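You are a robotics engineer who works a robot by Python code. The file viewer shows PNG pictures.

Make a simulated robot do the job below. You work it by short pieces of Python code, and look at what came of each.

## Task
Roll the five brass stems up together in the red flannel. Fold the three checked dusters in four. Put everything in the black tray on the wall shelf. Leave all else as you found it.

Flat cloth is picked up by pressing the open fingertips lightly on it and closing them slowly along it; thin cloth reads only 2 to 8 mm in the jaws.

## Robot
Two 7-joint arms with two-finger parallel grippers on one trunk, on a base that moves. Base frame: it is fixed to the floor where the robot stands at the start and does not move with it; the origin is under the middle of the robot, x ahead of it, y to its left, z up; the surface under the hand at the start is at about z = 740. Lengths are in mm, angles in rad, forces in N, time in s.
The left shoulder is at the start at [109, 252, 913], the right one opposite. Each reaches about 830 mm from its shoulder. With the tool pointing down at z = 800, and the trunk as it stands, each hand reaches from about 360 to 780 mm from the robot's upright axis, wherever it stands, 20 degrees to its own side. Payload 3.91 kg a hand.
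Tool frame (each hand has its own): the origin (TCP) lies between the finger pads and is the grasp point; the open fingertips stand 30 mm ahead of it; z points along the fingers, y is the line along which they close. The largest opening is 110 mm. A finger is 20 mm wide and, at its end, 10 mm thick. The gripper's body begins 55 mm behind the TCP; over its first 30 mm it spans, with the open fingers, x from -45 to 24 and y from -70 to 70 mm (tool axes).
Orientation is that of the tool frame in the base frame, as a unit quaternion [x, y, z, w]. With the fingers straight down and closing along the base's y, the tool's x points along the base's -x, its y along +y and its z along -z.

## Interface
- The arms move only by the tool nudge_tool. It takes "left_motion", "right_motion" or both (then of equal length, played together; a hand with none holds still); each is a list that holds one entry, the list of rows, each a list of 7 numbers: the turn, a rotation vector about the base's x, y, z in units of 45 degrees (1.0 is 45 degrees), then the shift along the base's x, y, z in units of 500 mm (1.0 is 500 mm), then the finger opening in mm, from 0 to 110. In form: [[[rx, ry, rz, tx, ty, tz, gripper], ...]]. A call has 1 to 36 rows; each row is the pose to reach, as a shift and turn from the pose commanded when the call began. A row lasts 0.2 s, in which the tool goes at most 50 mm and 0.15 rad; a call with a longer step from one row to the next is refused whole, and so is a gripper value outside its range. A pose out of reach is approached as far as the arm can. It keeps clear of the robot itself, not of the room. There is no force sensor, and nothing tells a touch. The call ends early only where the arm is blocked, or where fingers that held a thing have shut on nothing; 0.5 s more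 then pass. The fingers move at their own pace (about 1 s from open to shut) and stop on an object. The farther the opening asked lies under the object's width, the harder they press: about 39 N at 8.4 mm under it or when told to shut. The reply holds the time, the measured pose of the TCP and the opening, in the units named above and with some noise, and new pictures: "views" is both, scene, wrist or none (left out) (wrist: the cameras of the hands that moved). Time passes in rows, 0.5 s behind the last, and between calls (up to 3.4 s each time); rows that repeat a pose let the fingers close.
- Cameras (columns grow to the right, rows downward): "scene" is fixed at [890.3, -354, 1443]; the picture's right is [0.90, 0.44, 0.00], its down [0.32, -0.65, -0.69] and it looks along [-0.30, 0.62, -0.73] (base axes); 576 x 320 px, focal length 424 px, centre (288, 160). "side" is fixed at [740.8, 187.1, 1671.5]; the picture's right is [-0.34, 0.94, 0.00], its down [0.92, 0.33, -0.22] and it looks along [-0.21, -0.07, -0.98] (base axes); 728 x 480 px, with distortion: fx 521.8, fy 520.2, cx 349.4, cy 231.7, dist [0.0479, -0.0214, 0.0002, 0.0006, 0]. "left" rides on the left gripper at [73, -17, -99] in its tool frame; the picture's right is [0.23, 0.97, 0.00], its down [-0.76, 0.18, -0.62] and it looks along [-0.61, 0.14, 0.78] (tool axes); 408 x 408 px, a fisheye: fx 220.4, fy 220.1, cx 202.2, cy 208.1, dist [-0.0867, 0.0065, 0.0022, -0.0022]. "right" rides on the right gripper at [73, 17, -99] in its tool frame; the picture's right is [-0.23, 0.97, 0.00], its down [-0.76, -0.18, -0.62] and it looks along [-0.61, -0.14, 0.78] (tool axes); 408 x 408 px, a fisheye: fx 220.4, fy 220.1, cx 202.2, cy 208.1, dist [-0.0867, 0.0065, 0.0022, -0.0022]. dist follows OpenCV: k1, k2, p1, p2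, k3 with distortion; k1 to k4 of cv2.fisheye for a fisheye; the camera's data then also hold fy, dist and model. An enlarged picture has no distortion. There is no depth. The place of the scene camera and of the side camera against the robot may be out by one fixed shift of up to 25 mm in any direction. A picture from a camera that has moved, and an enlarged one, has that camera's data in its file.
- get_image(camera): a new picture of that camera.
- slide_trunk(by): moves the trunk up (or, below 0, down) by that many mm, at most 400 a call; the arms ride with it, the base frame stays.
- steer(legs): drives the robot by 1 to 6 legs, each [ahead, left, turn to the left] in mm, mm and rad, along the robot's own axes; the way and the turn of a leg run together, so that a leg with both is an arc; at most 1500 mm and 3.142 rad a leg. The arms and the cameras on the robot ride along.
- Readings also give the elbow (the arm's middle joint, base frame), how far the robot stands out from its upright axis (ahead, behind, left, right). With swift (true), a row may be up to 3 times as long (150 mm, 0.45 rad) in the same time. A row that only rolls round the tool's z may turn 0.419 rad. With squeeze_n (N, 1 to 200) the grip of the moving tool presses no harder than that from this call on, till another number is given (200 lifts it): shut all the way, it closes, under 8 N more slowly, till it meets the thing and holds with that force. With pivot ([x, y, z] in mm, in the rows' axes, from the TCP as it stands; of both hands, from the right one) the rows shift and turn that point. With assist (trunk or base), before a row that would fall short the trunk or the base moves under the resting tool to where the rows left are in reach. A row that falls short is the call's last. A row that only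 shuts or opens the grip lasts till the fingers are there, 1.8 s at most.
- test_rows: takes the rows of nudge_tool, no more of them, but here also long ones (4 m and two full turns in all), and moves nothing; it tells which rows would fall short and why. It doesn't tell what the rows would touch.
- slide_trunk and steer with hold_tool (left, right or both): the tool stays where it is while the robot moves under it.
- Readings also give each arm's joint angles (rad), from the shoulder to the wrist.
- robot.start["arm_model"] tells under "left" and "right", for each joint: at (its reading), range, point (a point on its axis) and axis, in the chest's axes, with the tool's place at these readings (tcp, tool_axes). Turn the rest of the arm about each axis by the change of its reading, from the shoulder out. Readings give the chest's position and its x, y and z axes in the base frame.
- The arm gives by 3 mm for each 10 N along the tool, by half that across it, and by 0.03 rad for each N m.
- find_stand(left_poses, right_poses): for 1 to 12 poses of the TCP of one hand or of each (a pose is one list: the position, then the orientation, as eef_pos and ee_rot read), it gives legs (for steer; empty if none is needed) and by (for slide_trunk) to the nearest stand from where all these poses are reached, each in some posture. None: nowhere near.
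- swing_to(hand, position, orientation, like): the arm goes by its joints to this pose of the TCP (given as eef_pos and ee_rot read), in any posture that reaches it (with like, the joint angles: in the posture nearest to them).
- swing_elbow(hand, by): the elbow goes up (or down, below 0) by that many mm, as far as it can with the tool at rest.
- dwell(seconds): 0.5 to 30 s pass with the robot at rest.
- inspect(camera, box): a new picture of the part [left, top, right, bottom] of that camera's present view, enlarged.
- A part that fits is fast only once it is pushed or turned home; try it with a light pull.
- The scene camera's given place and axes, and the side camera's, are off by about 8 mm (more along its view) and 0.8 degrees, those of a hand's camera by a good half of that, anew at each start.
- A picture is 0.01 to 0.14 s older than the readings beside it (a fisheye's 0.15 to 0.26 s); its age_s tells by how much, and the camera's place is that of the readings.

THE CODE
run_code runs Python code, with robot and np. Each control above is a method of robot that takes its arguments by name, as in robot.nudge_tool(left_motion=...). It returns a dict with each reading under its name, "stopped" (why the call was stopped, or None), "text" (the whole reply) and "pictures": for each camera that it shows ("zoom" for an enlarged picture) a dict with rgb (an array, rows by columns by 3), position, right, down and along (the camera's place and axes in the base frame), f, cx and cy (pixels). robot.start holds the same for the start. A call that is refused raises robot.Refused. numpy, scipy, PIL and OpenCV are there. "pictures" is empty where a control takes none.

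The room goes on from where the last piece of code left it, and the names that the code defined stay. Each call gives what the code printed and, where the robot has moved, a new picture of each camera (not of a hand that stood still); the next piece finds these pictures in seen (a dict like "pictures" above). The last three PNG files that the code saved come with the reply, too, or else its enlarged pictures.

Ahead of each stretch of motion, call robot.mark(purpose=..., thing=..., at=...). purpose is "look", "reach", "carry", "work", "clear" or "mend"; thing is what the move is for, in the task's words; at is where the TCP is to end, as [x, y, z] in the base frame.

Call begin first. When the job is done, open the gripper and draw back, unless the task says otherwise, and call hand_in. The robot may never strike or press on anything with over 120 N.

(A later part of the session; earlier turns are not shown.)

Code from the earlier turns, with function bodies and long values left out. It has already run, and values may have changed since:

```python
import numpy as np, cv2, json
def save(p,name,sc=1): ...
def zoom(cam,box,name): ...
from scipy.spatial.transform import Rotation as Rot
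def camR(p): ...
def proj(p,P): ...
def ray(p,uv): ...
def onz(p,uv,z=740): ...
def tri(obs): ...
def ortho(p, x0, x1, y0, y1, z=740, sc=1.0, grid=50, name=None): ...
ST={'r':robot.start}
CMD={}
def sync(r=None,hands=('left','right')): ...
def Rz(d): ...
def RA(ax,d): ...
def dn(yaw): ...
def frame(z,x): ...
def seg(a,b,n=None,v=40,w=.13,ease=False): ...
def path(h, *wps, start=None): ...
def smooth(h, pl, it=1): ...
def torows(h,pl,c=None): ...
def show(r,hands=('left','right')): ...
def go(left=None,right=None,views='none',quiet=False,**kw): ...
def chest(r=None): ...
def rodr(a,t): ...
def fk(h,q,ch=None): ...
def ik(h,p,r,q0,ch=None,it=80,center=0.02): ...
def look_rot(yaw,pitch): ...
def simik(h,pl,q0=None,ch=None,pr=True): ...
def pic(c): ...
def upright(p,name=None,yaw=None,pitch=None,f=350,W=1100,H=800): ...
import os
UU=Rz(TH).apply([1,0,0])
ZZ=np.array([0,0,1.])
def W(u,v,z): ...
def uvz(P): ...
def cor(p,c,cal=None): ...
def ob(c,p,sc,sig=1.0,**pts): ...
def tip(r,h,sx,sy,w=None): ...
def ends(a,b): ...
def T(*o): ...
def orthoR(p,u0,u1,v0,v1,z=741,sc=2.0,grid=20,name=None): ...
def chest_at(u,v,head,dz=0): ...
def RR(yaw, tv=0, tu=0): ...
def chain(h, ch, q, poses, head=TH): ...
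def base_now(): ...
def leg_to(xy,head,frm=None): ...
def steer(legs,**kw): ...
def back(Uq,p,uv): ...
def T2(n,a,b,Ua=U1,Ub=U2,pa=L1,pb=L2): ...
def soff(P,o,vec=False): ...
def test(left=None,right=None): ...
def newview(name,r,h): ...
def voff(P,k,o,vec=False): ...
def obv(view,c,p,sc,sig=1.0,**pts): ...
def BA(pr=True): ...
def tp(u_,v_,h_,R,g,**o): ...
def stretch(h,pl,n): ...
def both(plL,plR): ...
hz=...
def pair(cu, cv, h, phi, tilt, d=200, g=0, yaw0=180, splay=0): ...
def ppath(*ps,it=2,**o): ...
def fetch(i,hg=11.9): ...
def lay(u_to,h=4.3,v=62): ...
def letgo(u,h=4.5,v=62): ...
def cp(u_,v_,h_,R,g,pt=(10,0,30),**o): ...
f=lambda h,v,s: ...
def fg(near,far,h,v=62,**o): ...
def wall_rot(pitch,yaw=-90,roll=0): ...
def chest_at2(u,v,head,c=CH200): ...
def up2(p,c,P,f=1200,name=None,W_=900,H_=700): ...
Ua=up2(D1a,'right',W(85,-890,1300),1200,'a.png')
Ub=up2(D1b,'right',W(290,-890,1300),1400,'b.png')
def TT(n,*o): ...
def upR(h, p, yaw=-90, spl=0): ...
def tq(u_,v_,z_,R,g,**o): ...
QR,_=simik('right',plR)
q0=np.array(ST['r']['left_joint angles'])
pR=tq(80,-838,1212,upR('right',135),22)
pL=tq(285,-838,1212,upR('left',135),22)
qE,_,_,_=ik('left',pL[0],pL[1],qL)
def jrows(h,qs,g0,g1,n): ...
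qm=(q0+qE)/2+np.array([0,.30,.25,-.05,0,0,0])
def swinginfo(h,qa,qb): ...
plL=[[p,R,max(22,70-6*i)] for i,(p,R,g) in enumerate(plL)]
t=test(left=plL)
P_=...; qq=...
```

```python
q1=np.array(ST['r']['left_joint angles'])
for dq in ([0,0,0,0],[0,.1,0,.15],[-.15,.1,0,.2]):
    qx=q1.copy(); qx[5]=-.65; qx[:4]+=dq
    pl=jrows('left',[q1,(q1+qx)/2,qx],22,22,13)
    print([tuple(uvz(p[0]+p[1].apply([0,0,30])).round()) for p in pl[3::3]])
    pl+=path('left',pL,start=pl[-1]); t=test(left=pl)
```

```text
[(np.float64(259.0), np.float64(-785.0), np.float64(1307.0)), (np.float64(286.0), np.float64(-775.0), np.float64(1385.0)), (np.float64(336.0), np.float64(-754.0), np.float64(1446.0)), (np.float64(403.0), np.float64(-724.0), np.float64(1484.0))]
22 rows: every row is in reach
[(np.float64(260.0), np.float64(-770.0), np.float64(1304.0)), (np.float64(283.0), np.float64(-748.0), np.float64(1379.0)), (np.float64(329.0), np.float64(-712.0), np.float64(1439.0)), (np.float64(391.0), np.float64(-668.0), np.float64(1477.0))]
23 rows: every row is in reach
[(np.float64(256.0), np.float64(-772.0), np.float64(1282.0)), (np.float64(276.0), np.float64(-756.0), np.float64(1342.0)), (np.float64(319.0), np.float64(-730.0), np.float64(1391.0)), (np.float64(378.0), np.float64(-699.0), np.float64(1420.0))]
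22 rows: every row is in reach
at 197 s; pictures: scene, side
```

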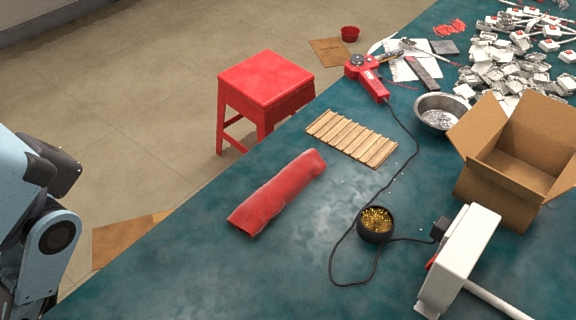

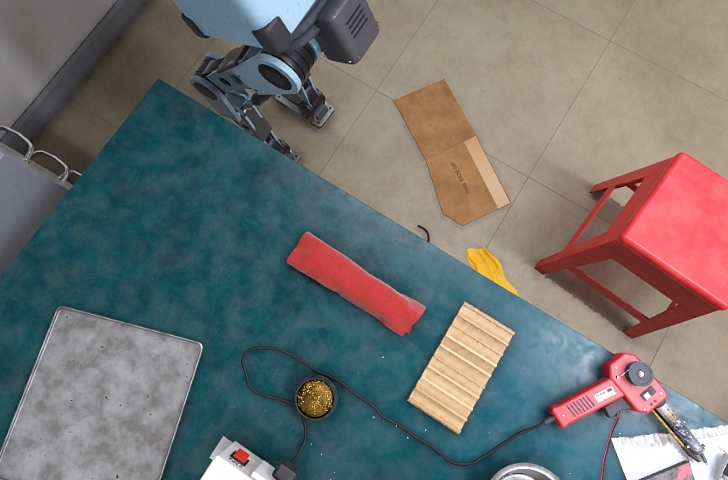

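```python
best=None
for dq in ([-.45,0,-.2,.15],[-.4,0,-.1,.15],[-.3,.05,0,.2],[-.15,.1,0,.2]):
    qx=q1.copy(); qx[5]=-.55; qx[:4]+=dq
    pl=jrows('left',[q1,(q1+qx)/2,qx],22,22,12)
    print([uvz(p[0]+p[1].apply([0,0,30])).round().tolist() for p in pl[2::3]])
    pl+=path('left',pL,start=pl[-1]); bb=both(pl,path('right',pR)); t=test(**bb)
    if 'every row' in t['text']: best=bb; break
if best:
    robot.mark(purpose='reach',thing='green checked duster',at=pL[0].round().tolist())
    r=go(**best)
    DL=hz('left',W(290,-878,1258),70,'a.png',2); DR=hz('right',W(70,-878,1258),70,'b.png',2)
```

```text
[[239.0, -787.0, 1204.0], [235.0, -795.0, 1210.0], [254.0, -800.0, 1210.0], [293.0, -801.0, 1197.0]]
20 rows: left hand would fall short: row 19, 20 (row 19: the arm would meet the robot's body; short by 5.0 mm and 0.105 rad; another posture of the arm reaches the last pose; with assist the robot looks for a place from which the rows are in reach)
[[243.0, -785.0, 1222.0], [245.0, -790.0, 1245.0], [271.0, -792.0, 1262.0], [318.0, -791.0, 1264.0]]
20 rows: left hand would fall short: row 19, 20 (row 19: the arm would meet the robot's body; short by 10.0 mm and 0.122 rad; another posture of the arm reaches the last pose; with assist the robot looks for a place from which the rows are in reach)
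[[249.0, -777.0, 1244.0], [258.0, -771.0, 1290.0], [292.0, -759.0, 1329.0], [347.0, -742.0, 1350.0]]
20 rows: left hand would fall short: row 19, 20 (row 19: the arm would meet the robot's body; short by 22.0 mm and 0.122 rad; another posture of the arm reaches the last pose; with assist the robot looks for a place from which the rows are in reach)
[[254.0, -774.0, 1261.0], [267.0, -760.0, 1323.0], [304.0, -737.0, 1375.0], [360.0, -706.0, 1410.0]]
21 rows: left hand would fall short: row 19, 20, 21 (row 19: the arm would meet the robot's body; short by 9.0 mm and 0.035 rad; another posture of the arm reaches the last pose; with assist the robot looks for a place from which the rows are in reach)
at 197 s; pictures: scene, side
```

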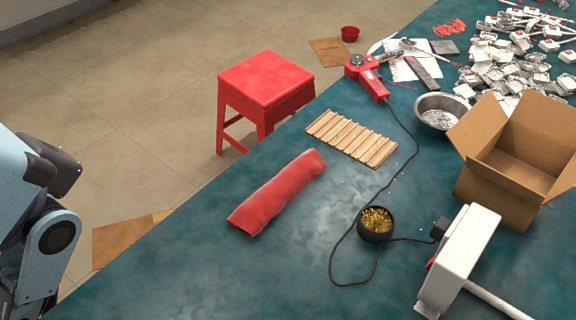

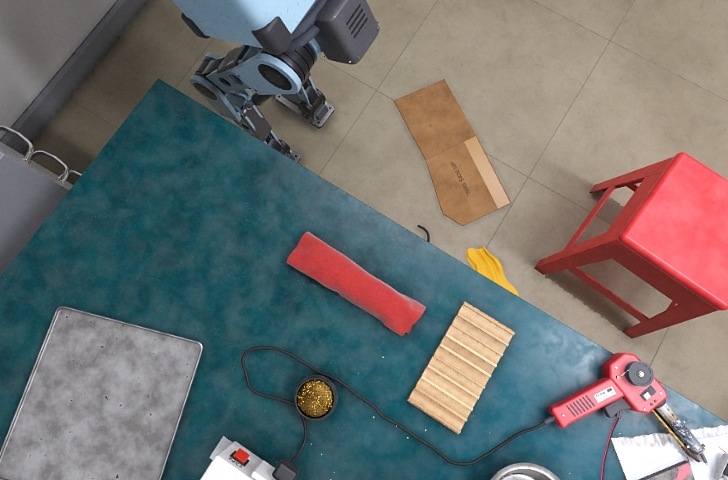

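```python
qx=q1.copy(); qx[5]=-.55; qx[:4]+=[-.45,0,-.2,.15]
pl0=jrows('left',[q1,(q1+qx)/2,qx],22,22,12)
pl=pl0+path('left',pL,start=pl0[-1]); t=test(left=pl)
for spl,yw in [(0,-10),(0,-20),(0,-30)]:
    pL2=tq(285,-838,1212,upR('left',135,-90+yw),22); pR2=tq(80,-838,1212,upR('right',135,-90-yw),22)
    pl=pl0+path('left',pL2,start=pl0[-1]); bb=both(pl,path('right',pR2)); t=test(**bb)
```

```text
20 rows: every row is in reach
20 rows: every row is in reach
21 rows: every row is in reach
21 rows: every row is in reach
at 197 s; pictures: scene, side
```

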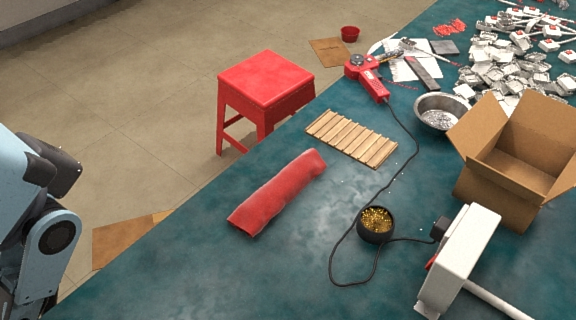

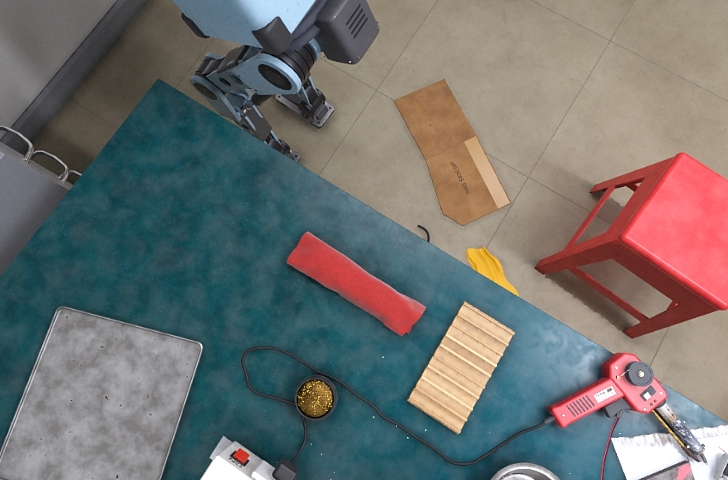

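```python
RUL=upR('left',138,spl=12); RUR=upR('right',138,spl=12)
pL=tq(285,-842,1212,RUL,22); pR=tq(80,-842,1212,RUR,22)
pl=pl0+path('left',pL,start=pl0[-1]); bb=both(pl,path('right',pR)); t=test(**bb)
if 'every row' in t['text']:
    robot.mark(purpose='reach',thing='green checked duster',at=pL[0].round().tolist())
    r=go(**bb)
    DL=hz('left',W(290,-878,1258),70,'a.png',2); DR=hz('right',W(70,-878,1258),70,'b.png',2)
```

```text
19 rows: every row is in reach
left [ 100.3 -866.7 1190.9] err [ 0.  -0.1  0.7] 0.005 grip 21.9 q [0.948, -0.274, -0.119, 1.991, -2.026, 0.229, 0.169]
right [-111.8 -818.  1190.1] err [-0.1  0.1 -0.1] 0.002 grip 23.7 q [2.189, 0.639, -1.888, 2.004, -0.944, -1.436, 0.328]
t 201.8 stopped None chest [101.8, -332.1, 1120.2]
at 202 s; pictures: scene, right, left, side, a.png, b.png
```

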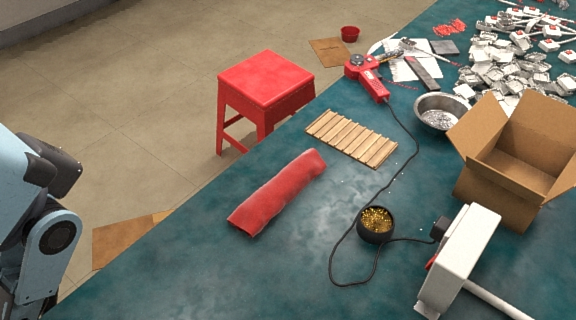

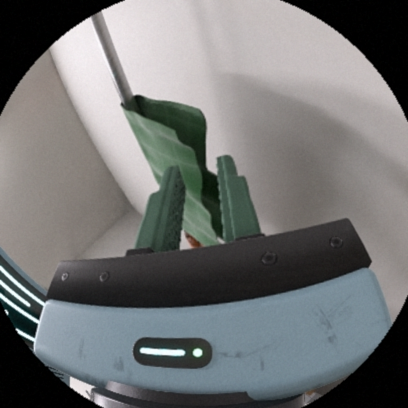

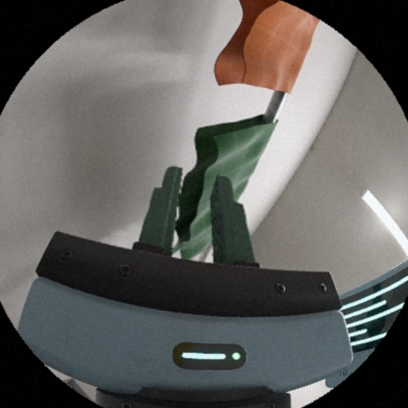

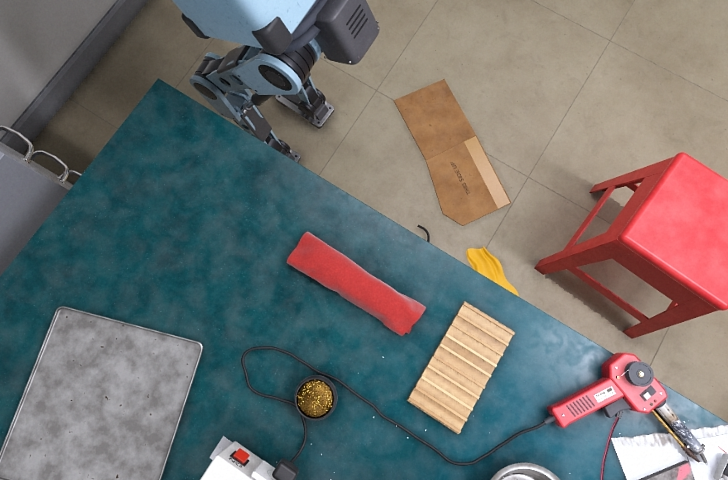

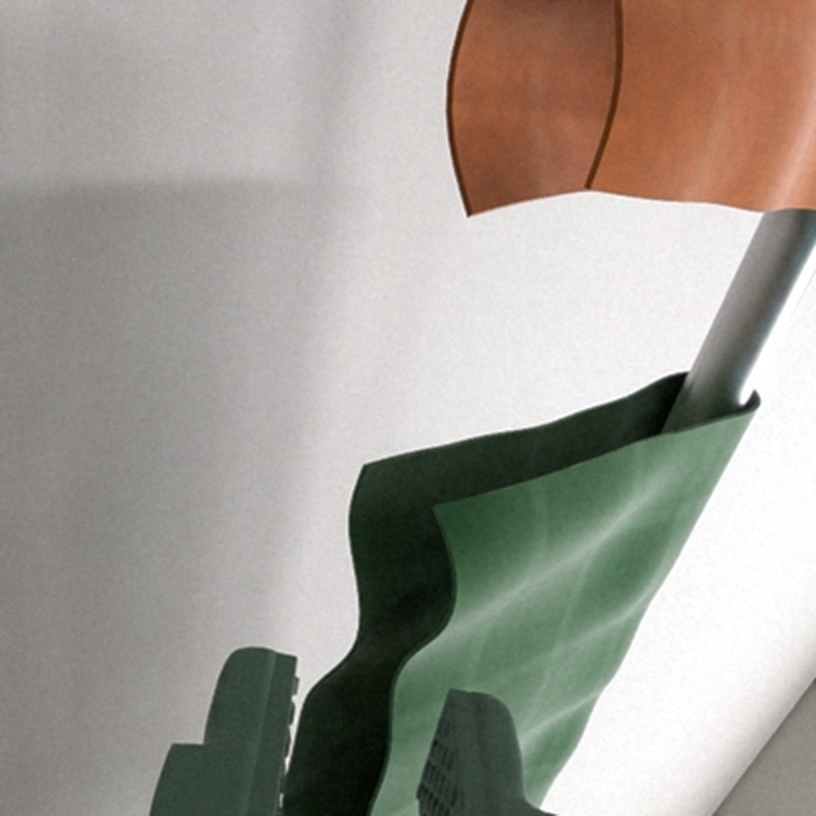

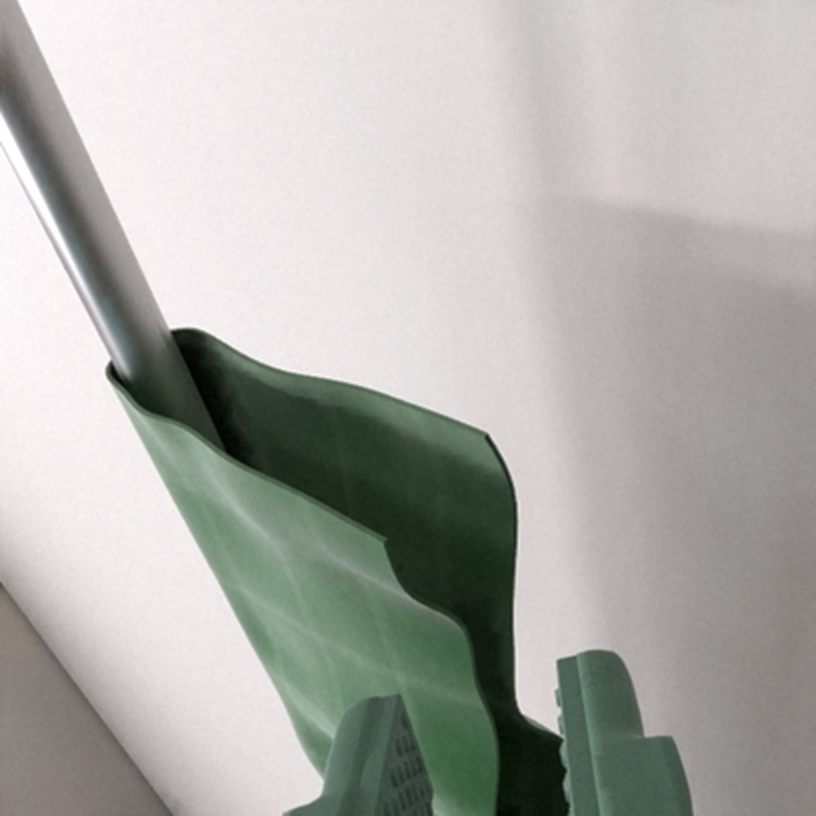

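```python
def O(p,c,sc,uv): return (cor(p,c),(np.array(uv,float)+.5)/sc-.5)
fR=TT('front R',(Ua,(559,456)),O(DR,'right',2,(386,541)))
rR=TT('rear R',(Ua,(603,537)),O(DR,'right',2,(487,433)))
fL=TT('front L',(Ub,(365,515)),O(DL,'left',2,(435,505)))
rL=TT('rear L',(Ub,(427,530)),O(DL,'left',2,(364,465)))
TT('orange fR',(Ub,(200,558)),O(DL,'left',2,(588,189)))
TT('orange rR',(Ub,(279,568)),O(DL,'left',2,(468,215)))
def edge(p,c,sc,pts,z): return [uvz(onz(*O(p,c,sc,uv),z))[:2].round(1).tolist() for uv in pts]
print('R front',edge(DR,'right',2,[(386,541),(396,580),(415,600),(460,620),(472,660),(490,720)],fR[2]))
print('R rear',edge(DR,'right',2,[(487,433),(510,470),(516,520),(514,620),(520,712)],rR[2]))
print('L front',edge(DL,'left',2,[(435,505),(450,550),(455,600),(435,635),(398,670),(388,730)],fL[2]))
print('L rear',edge(DL,'left',2,[(364,465),(350,520),(358,600),(350,660),(305,700)],rL[2]))
print(uvz(ST['r']['left_elbow']))
```

```text
front R [  63.5 -860.7 1253.3] [1.6, 1.6]
rear R [  56.8 -888.  1251.5] [1.4, 1.4]
front L [ 295.4 -868.4 1254.2] [0.7, 0.7]
rear L [ 293.5 -885.6 1253.8] [0.5, 0.5]
orange fR [ 349.1 -859.3 1254.5] [0.3, 0.3]
orange rR [ 339.3 -876.4 1253.1] [0.3, 0.3]
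R front [[65.2, -861.9], [73.1, -861.0], [79.2, -863.6], [89.8, -872.3], [100.3, -872.2], [117.9, -872.1]]
R rear [[58.2, -889.2], [67.3, -892.6], [77.3, -891.3], [97.5, -884.6], [120.5, -879.7]]
L front [[296.0, -867.6], [290.3, -861.7], [282.2, -857.2], [272.6, -858.9], [259.1, -864.5], [243.3, -862.3]]
L rear [[293.9, -885.0], [281.9, -885.4], [267.2, -878.7], [252.5, -876.8], [232.6, -886.4]]
[ 334.50256228 -480.44820306  834.        ]
at 202 s; pictures: none, as the robot has not moved
```

```python
def railgrab(h,u,v,z_,R,depth=19,g=22):
    d=R.apply([0,0,1]); d2=d-UU*(d@UU); d2/=np.linalg.norm(d2); E=W(u,v,z_)
    a=E-d2*16; b=E+d2*depth
    return path(h,(a-d*30,R,g,dict(n=2)),(b-d*30,R,g,dict(n=3)),(None,None,g,dict(n=1)),(None,None,0,dict(n=1)))
plL=railgrab('left',281,-858,1254,RUL); plR=railgrab('right',79.5,-863,1253.3,RUR)
t=test(left=plL,right=plR)
if 'every row' in t['text']:
    robot.mark(purpose='reach',thing='green checked duster',at=plL[-1][0].round().tolist())
    r=go(left=plL,right=plR)
    a=zoom('left',[130,60,290,220],'a.png'); b=zoom('right',[110,60,270,220],'b.png')
    save(np.hstack([a['rgb'],b['rgb']]),'a.png',1.6); os.remove('b.png')
```

```text
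7 rows: every row is in reach
left [  89.9 -893.9 1247.4] err [-0.1 -0.2  1.1] 0.005 grip 2.1 q [1.141, -0.276, -0.101, 1.89, -2.395, 0.248, 0.553]
right [-120.4 -850.4 1246.1] err [-0.7  0.4  0.5] 0.002 grip 2.1 q [2.278, 0.621, -1.829, 1.888, -0.843, -1.304, 0.374]
t 209.1 stopped None chest [101.8, -332.0, 1120.5]
at 209 s; pictures: scene, right, left, side, a.png
```

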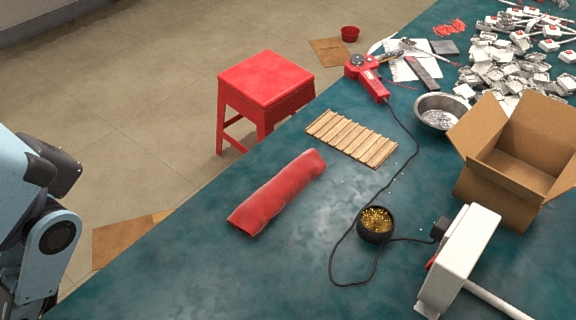

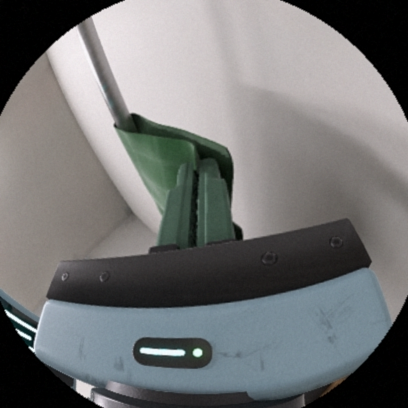

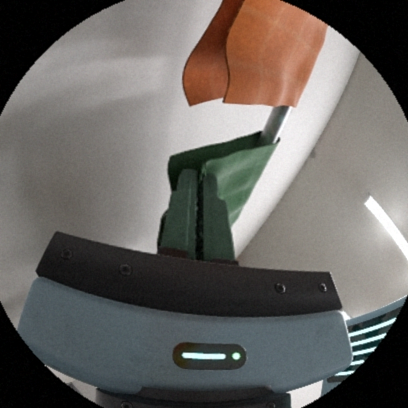

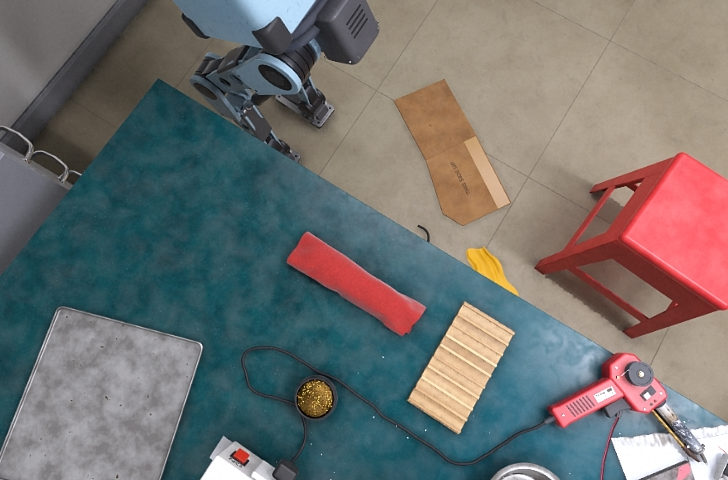

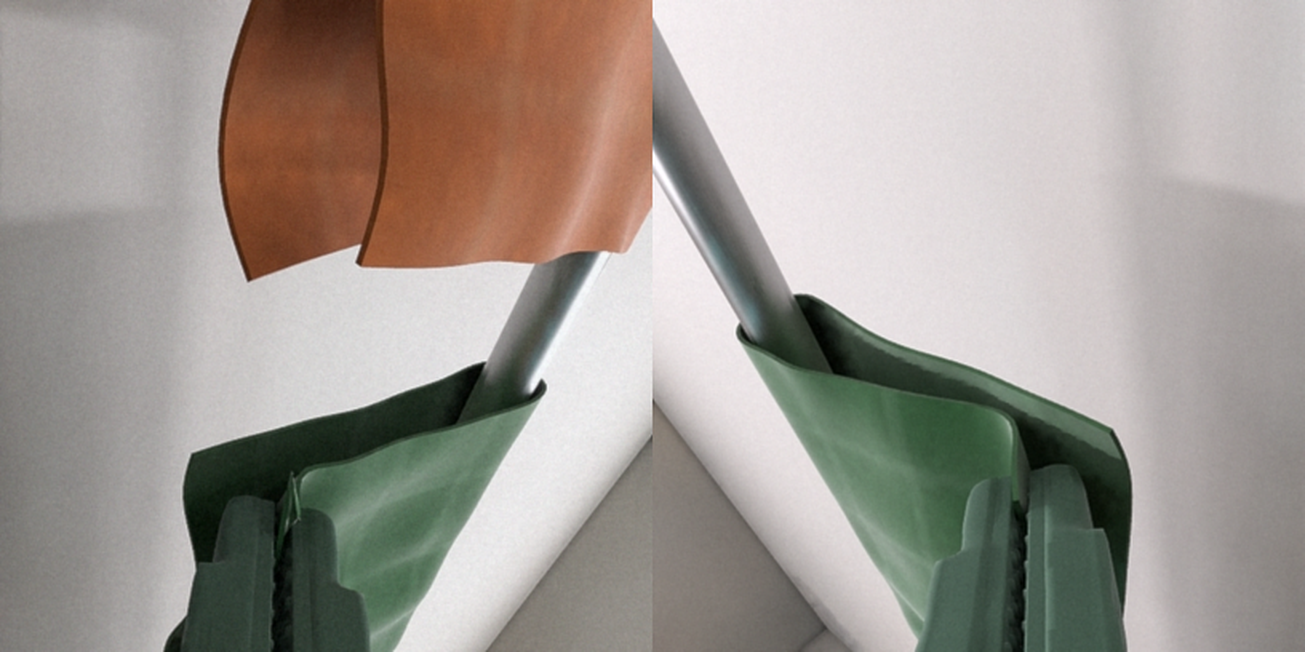

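```python
def duo(cu,cv,z_,yaw,pitch,d=204,spl=12,g=0,off=0):
    # both hands side by side, facing room direction yaw
    f_=Rz(yaw).apply(UU); l=np.cross(ZZ,f_); c=W(cu,cv,z_); out={}
    for h,s in (('left',1),('right',-1)):
        R=upR(h,pitch,yaw,spl); out[h]=(c+s*l*d/2-R.apply([0,0,30]),R,g)
    return out
A_=ppath(duo(180,-830,1225,-90,135),duo(180,-770,1180,-90,120),duo(180,-740,1150,-90,100),v=30)
test(**A_)
for ps in [(duo(180,-760,1120,-90,70),),(duo(180,-760,1120,-80,75),duo(180,-740,1090,-60,50)),(duo(180,-760,1120,-80,75),duo(180,-750,1090,-60,50),duo(170,-760,1050,-30,25),duo(170,-760,1020,0,0))]:
    B_=ppath(duo(180,-830,1225,-90,135),duo(180,-770,1180,-90,120),duo(180,-740,1150,-90,100),*ps,v=30); test(**B_)
```

```text
9 rows: left hand would fall short: row 5, 6, 7, 8, 9 (row 5: the arm would meet the robot's body; short by 24.0 mm and 0.087 rad; the last pose is in reach with the trunk moved by 100.0 mm; with assist the robot looks for a place from which the rows are in reach)
right hand would fall short: row 8, 9 (row 8: joint 4 at its end (1 is at the shoulder); short by 7.0 mm and 0.052 rad; the last pose is in reach with the trunk moved by 100.0 mm; with assist the robot looks for a place from which the rows are in reach)
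14 rows: left hand would fall short: row 5, 6, 7, 8, 9, 10, 11, 12, 13, 14 (row 5: the arm would meet the robot's body; short by 24.0 mm and 0.087 rad; another posture of the arm reaches the last pose; with assist the robot looks for a place from which the rows are in reach)
right hand would fall short: row 8, 9, 10, 11, 12, 13, 14 (row 8: joint 4 at its end (1 is at the shoulder); short by 6.0 mm and 0.052 rad; another posture of the arm reaches the last pose; with assist the robot looks for a place from which the rows are in reach)
18 rows: left hand would fall short: row 5, 6, 7, 8, 9, 10, 11, 12, 13, 14, 15, 16, 17, 18 (row 5: the arm would meet the robot's body; short by 24.0 mm and 0.087 rad; another posture of the arm reaches the last pose; with assist the robot looks for a place from which the rows are in reach)
right hand would fall short: row 8, 9, 10, 11, 12, 13 (row 8: joint 4 at its end (1 is at the shoulder); short by 6.0 mm and 0.052 rad; another posture of the arm reaches the last pose; with assist the robot looks for a place from which the rows are in reach)
30 rows: left hand would fall short: row 5, 6, 7, 8, 9, 10, 11, 12, 13, 14, 15, 16, 17, 18, 19, 20, 21, 22, 23, 24, 25, 26, 27, 28, 29, 30 (row 5: the arm would meet the robot's body; short by 24.0 mm and 0.087 rad; another posture of the arm reaches the last pose; with assist the robot looks for a place from which the rows are in reach)
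right hand would fall short: row 8, 9, 10, 11, 12, 30 (row 8: joint 4 at its end (1 is at the shoulder); short by 6.0 mm and 0.052 rad; no clear posture reaches the last pose from here; it does with the base 100.0 mm ahead and 0.0 to the left; it does with the tool turned by [-0.436, -0.262, -0.07] rad about the base axes; with assist the robot looks for a place from which the rows are in reach)
at 209 s; pictures: scene, side
```

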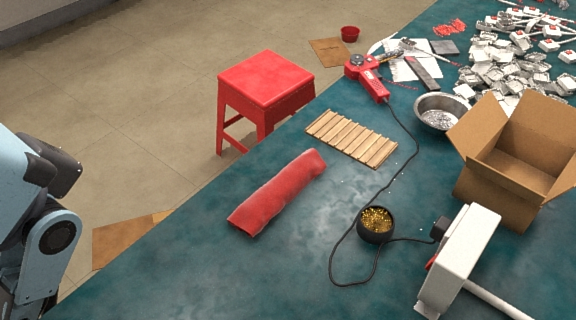

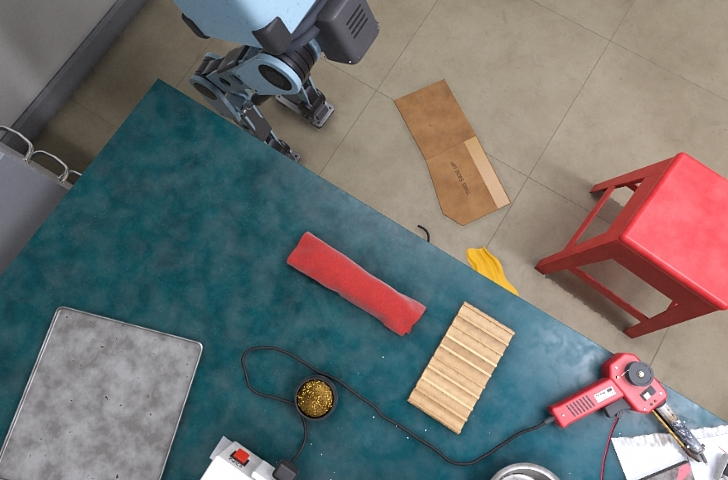

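```python
def elbow_scan(h,p,R,q,n=25,step=8,ch=None):
    q=np.array(q,float); ch=ch or chest(); out=[]
    for k in range(n):
        x,Rm,pts,axs=fk(h,q,ch); J=np.vstack([np.cross(axs,x-pts).T/300,axs.T]); ns=np.linalg.svd(J)[2][-1]
        if k==0: ns=ns*np.sign(ns[1])
        else: ns=ns*np.sign(ns@last)
        last=ns; q=q+ns*.2
        for _ in range(5):
            x,Rm,pts,axs=fk(h,q,ch); J=np.vstack([np.cross(axs,x-pts).T/300,axs.T]); e=np.r_[(p-x)/300,Rot.from_matrix(R.as_matrix()@Rm.T).as_rotvec()]; q=q+np.linalg.pinv(J)@e
        if k%2==0: print(q.round(2),uvz(pts[3]).round())
elbow_scan('left',CMD['left'][0],CMD['left'][1],ST['r']['left_joint angles'],n=28)
```

```text
[ 1.14 -0.24 -0.13  1.89 -2.51  0.22  0.7 ] [ 346. -532.  870.]
[ 1.15 -0.17 -0.18  1.89 -2.76  0.19  1.  ] [ 366. -537.  868.]
[ 1.16 -0.12 -0.22  1.89 -3.02  0.17  1.3 ] [ 381. -540.  868.]
[ 1.18 -0.08 -0.26  1.89 -3.28  0.17  1.6 ] [ 395. -544.  869.]
[ 1.19 -0.03 -0.3   1.89 -3.54  0.19  1.9 ] [ 411. -547.  872.]
[ 1.21  0.03 -0.35  1.89 -3.78  0.22  2.2 ] [ 430. -552.  876.]
[ 1.25  0.12 -0.43  1.89 -4.    0.3   2.5 ] [ 458. -559.  885.]
[ 1.32  0.26 -0.57  1.89 -4.15  0.43  2.77] [ 498. -569.  906.]
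[ 1.45  0.41 -0.76  1.89 -4.2   0.61  2.98] [ 542. -579.  944.]
[ 1.62  0.53 -1.    1.89 -4.19  0.79  3.14] [ 577. -588.  992.]
[ 1.81  0.61 -1.25  1.89 -4.15  0.96  3.27] [ 598. -593. 1045.]
[ 2.03  0.65 -1.52  1.89 -4.09  1.11  3.39] [ 606. -596. 1098.]
[ 2.24  0.63 -1.78  1.89 -4.01  1.26  3.52] [ 603. -595. 1151.]
[ 2.44  0.57 -2.04  1.89 -3.92  1.4   3.65] [ 587. -592. 1204.]
at 209 s; pictures: none, as the robot has not moved
```

```python
def short(t): return ' | '.join(l[:l.find(';')] if ';' in l else l for l in t['text'].split('\n'))
def qtest(bb):
    import io,contextlib
    with contextlib.redirect_stdout(io.StringIO()): t=test(**bb)
    import re
    s=re.sub(r'row (\d+)(, \d+)*, (\d+) ',r'row \1..\3 ',short(t)); print(len(list(bb.values())[0]),s); return 'every row' in t['text']
for spl in (12,22):
    P1=[duo(180,-880,1230,-90,115,spl=spl),duo(180,-880,1160,-90,85,spl=spl),duo(180,-860,1080,-90,55,spl=spl)]
    qtest(ppath(*P1,v=35))
    qtest(ppath(*P1,duo(180,-810,1030,-75,30,spl=spl),duo(180,-790,1010,-40,12,spl=12),v=45))
```

```text
14 left hand would fall short: row 2..14 (row 2: the arm would meet the robot's body
24 left hand would fall short: row 2..24 (row 2: the arm would meet the robot's body
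14 left hand would fall short: row 7..12 (row 7: joint 5 at its end (1 is at the shoulder)
24 left hand would fall short: row 7..24 (row 7: joint 5 at its end (1 is at the shoulder)
at 209 s; pictures: scene, side
```

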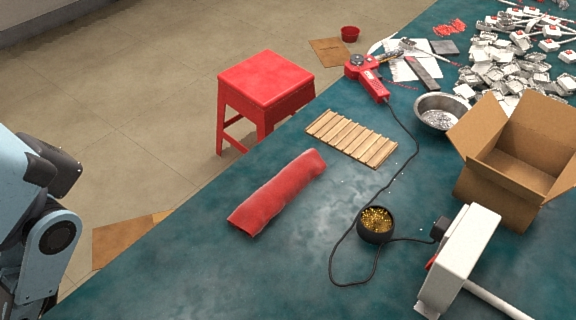

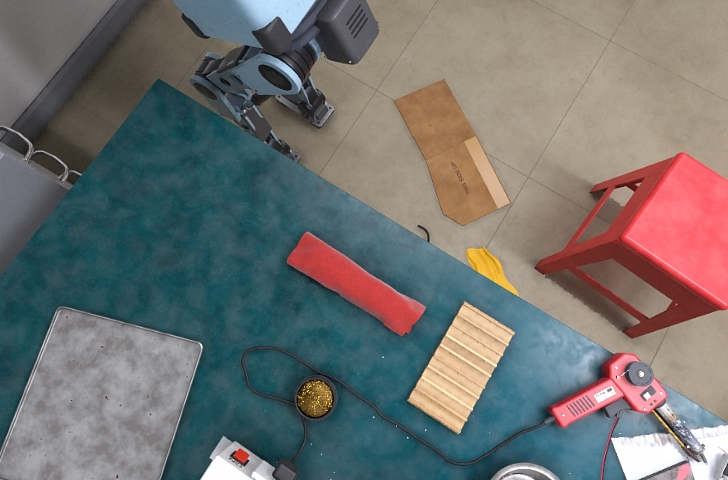

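```python
qn=np.array(ST['r']['left_joint angles']); x,Rm,pts,axs=fk('left',qn)
tipL=CMD['left'][0]+CMD['left'][1].apply([0,0,30])
def crosspath(dq6,n=5,mode='tip'):
    out=[]; q=qn.copy(); Roff=CMD['left'][1]*Rot.from_matrix(Rm).inv(); t0=x+Rm@[0,0,30]
    for i in range(1,n+1):
        q[5]=qn[5]+dq6*i/n
        for _ in range(8):
            xx,RR_,pp,aa=fk('left',q); tt=xx+RR_@[0,0,30]; J=np.cross(aa,tt-pp).T[:,:4]; q[:4]+=np.linalg.pinv(J)@(t0-tt)
        R=Roff*Rot.from_matrix(RR_); out.append([tipL-R.apply([0,0,30]),R,0])
    return out,q
for dq6 in (-.4,-.55):
    pl,qe=crosspath(dq6,6); print(qe.round(2),uvz(pl[-1][1].apply([0,0,1])).round(2),[round((b[1]*a[1].inv()).magnitude(),2) for a,b in zip([CMD['left']]+pl[:-1],pl)])
    for spl in (0,12):
        pl2=pl+path('left',duo(200,-880,1230,-90,140,spl=-5)['left'],duo(200,-880,1200,-90,110,spl=spl)['left'],duo(180,-880,1160,-90,85,spl=spl)['left'],duo(180,-860,1080,-90,55,spl=spl)['left'],start=pl[-1])
        qtest(dict(left=pl2))
```

```text
[ 1.14 -0.31 -0.2   1.76 -2.4  -0.15  0.55] [ 0.02 -0.58  0.81] [0.04, 0.04, 0.04, 0.04, 0.04, 0.04]
22 every row is in reach
22 every row is in reach
[ 1.16 -0.32 -0.23  1.7  -2.4  -0.3   0.55] [ 0.11 -0.55  0.83] [0.06, 0.06, 0.06, 0.06, 0.06, 0.06]
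22 every row is in reach
22 every row is in reach
at 209 s; pictures: scene, side
```

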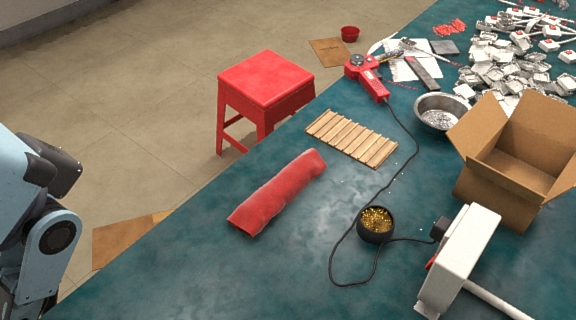

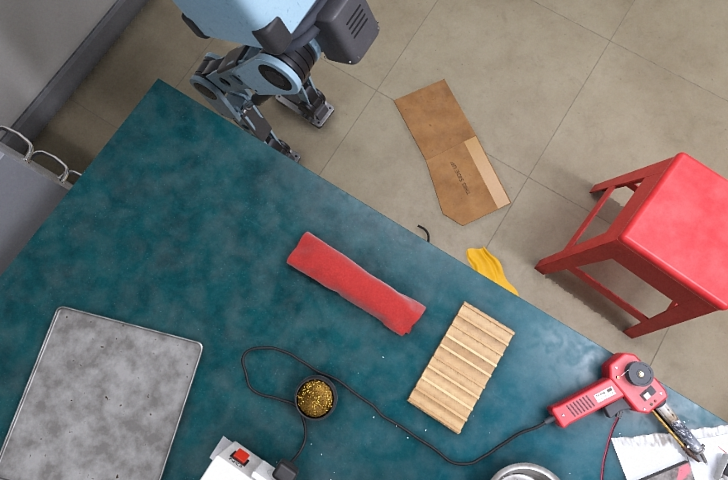

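```python
pl,qe=crosspath(-.55,4)
robot.mark(purpose='carry',thing='green checked duster',at=pl[-1][0].round().tolist())
r=go(left=pl); print(uvz(r['left_elbow']))
```

```text
left [  84.9 -894.  1245.1] err [4.9 0.6 1.8] 0.161 grip 2.1 q [1.131, -0.312, -0.168, 1.805, -2.368, -0.042, 0.522]
t 210.0 stopped None chest [101.6, -332.0, 1120.5]
[ 321.01305946 -524.5734035   871.9       ]
at 210 s; pictures: scene, left, side
```

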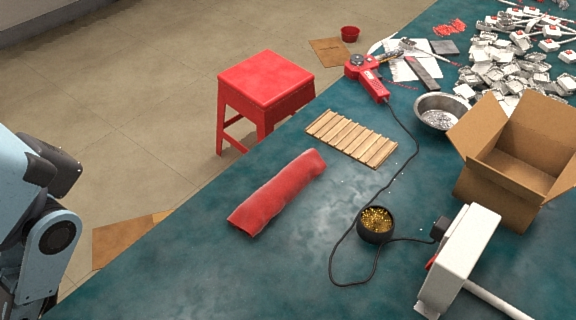

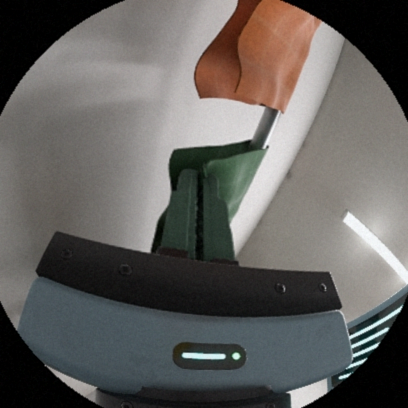

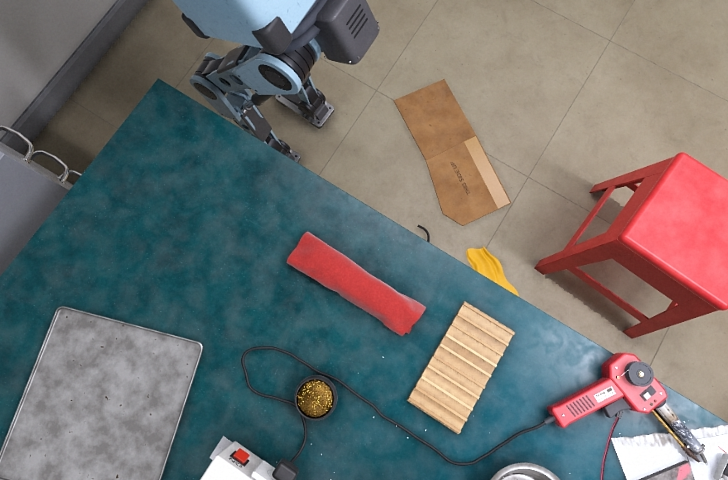

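```python
print(r['text'])
sync(r,('left',)); CMD['left'][2]=0
print(uvz(CMD['left'][1].apply([0,0,1])).round(2))
elbow_scan('left',CMD['left'][0],CMD['left'][1],ST['r']['left_joint angles'],n=14)
```

```text
time_s: 210.0
left_eef_pos: [84.9, -894.0, 1245.1]
left_ee_rot: [0.318, -0.044, -0.138, 0.937]
left_grip_width: 2.1
left_joint angles: [1.131, -0.312, -0.168, 1.805, -2.368, -0.042, 0.522]
left_elbow: [195.8, -583.0, 871.9]
left hand out of reach, approached as far as the arm can: row 3 (row 3: the arm would meet the robot's body; short by 2.0 mm and 0.07 rad)
right_eef_pos: [-120.5, -850.4, 1246.1]
right_ee_rot: [0.057, -0.365, 0.927, 0.068]
right_grip_width: 2.1
right_joint angles: [2.278, 0.621, -1.829, 1.888, -0.843, -1.304, 0.372]
right_elbow: [-374.0, -538.0, 1161.0]
left joints allow a turn about the tool's z of: [0.0, -2.967]
trunk travel left (down, up): [-375.0, 139.0]
robot x, y, heading: [111.9, -280.8, -1.783]
stands out: [640.0, 300.0, 320.0, 490.0]
chest position: [101.6, -332.0, 1120.5]
chest axes: [[-0.1827, -0.8557, -0.4842], [0.9779, -0.2089, 0.0001], [-0.1012, -0.4735, 0.875]]
[-0.04 -0.61  0.79]
[ 1.13 -0.3  -0.17  1.8  -2.23 -0.05  0.38] [ 324. -526.  872.]
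[ 1.14 -0.27 -0.2   1.8  -1.93 -0.08  0.12] [ 334. -529.  871.]
[ 1.16 -0.17 -0.29  1.8  -1.66 -0.19 -0.07] [ 364. -538.  870.]
[ 1.24  0.02 -0.46  1.8  -1.5  -0.41 -0.08] [ 423. -558.  882.]
[ 1.35  0.2  -0.66  1.8  -1.38 -0.64 -0.02] [ 479. -577.  911.]
[ 1.51  0.35 -0.88  1.81 -1.28 -0.86  0.06] [ 523. -593.  954.]
[ 1.69  0.46 -1.13  1.81 -1.18 -1.06  0.14] [ 553. -605. 1005.]
at 210 s; pictures: none, as the robot has not moved
```

```python
for su,spl in [(0,8),(25,8),(50,8)]:
    print(su,spl)
    P1=[duo(180+su*.5,-845,1235,-90,142,spl=4),duo(180+su,-800,1195,-90,125,spl=spl),duo(180+su,-790,1150,-90,95,spl=12),duo(180+su,-790,1120,-90,65,spl=12)]
    qtest(ppath(*P1,v=30))
```

```text
0 8
15 every row is in reach
25 8
15 every row is in reach
50 8
15 every row is in reach
at 210 s; pictures: scene, side
```

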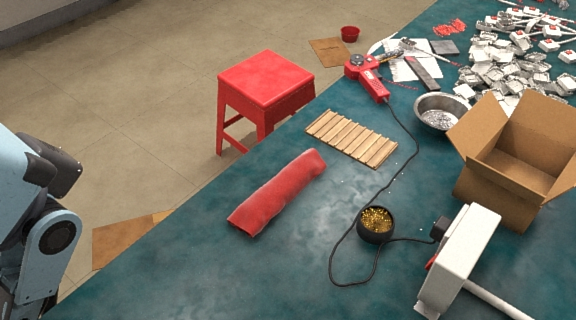

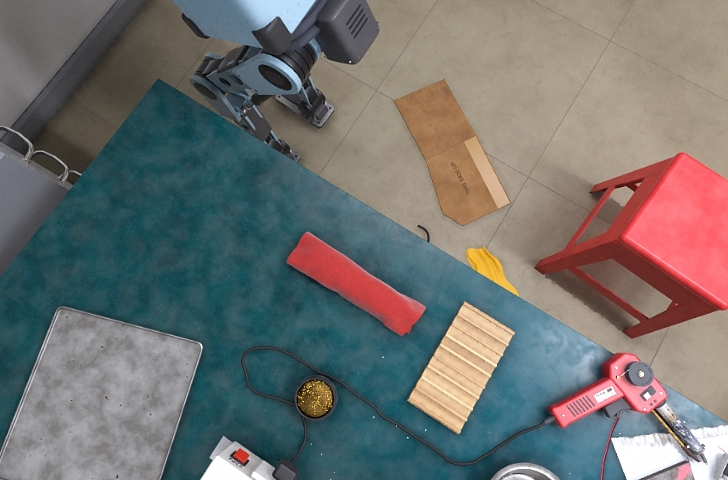

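```python
P1=[duo(182,-845,1235,-90,142,spl=4),duo(185,-795,1195,-90,125,spl=8),duo(185,-775,1150,-90,95,spl=12),duo(185,-770,1120,-90,65,spl=12)]
bb=ppath(*P1,v=30)
if qtest(bb):
    robot.mark(purpose='carry',thing='green checked duster',at=bb['left'][-1][0].round().tolist())
    r=go(**bb); print(uvz(r['left_elbow']))
```

```text
15 every row is in reach
left [ 120.3 -790.3 1131.9] err [ 0.4 -0.2 -0.5] 0.006 grip 2.1 q [1.957, 0.682, -1.056, 2.386, 0.691, -1.641, -0.274]
right [ -90.7 -741.1 1132.5] err [0.4 0.7 0.1] 0.007 grip 2.1 q [2.316, 0.714, -1.431, 2.381, 0.768, -1.511, -0.002]
t 216.8 stopped None chest [101.8, -332.0, 1120.5]
[ 618.4222388  -586.84851926 1092.9       ]
at 217 s; pictures: scene, right, left, side
```

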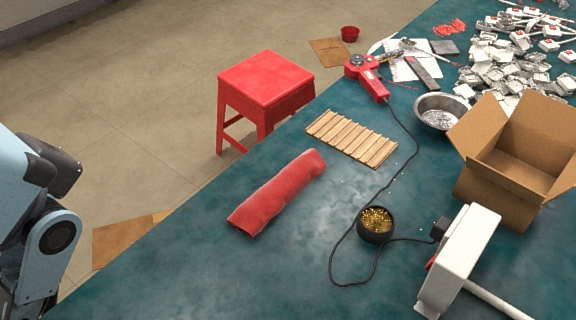

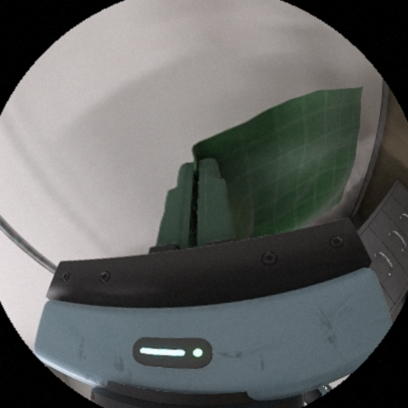

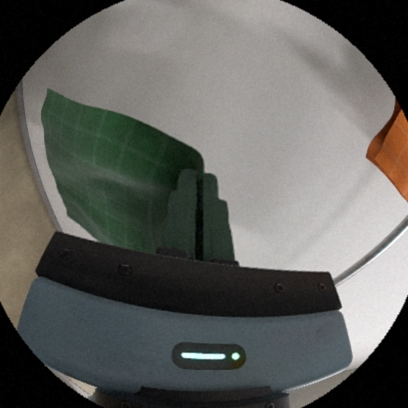

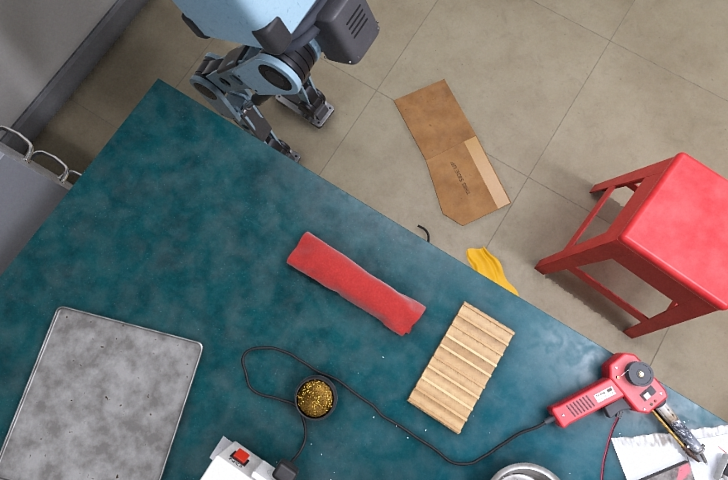

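```python
ps=pic('scene'); save(ps,'s.png',2); pd=pic('side'); save(pd,'d.png',1.5)
pl_=pic('left'); pr_=pic('right')
save(np.hstack([pl_['rgb'],pr_['rgb']]),'h.png',1.5)
```

```text
at 218 s; pictures: s.png, d.png, h.png
```

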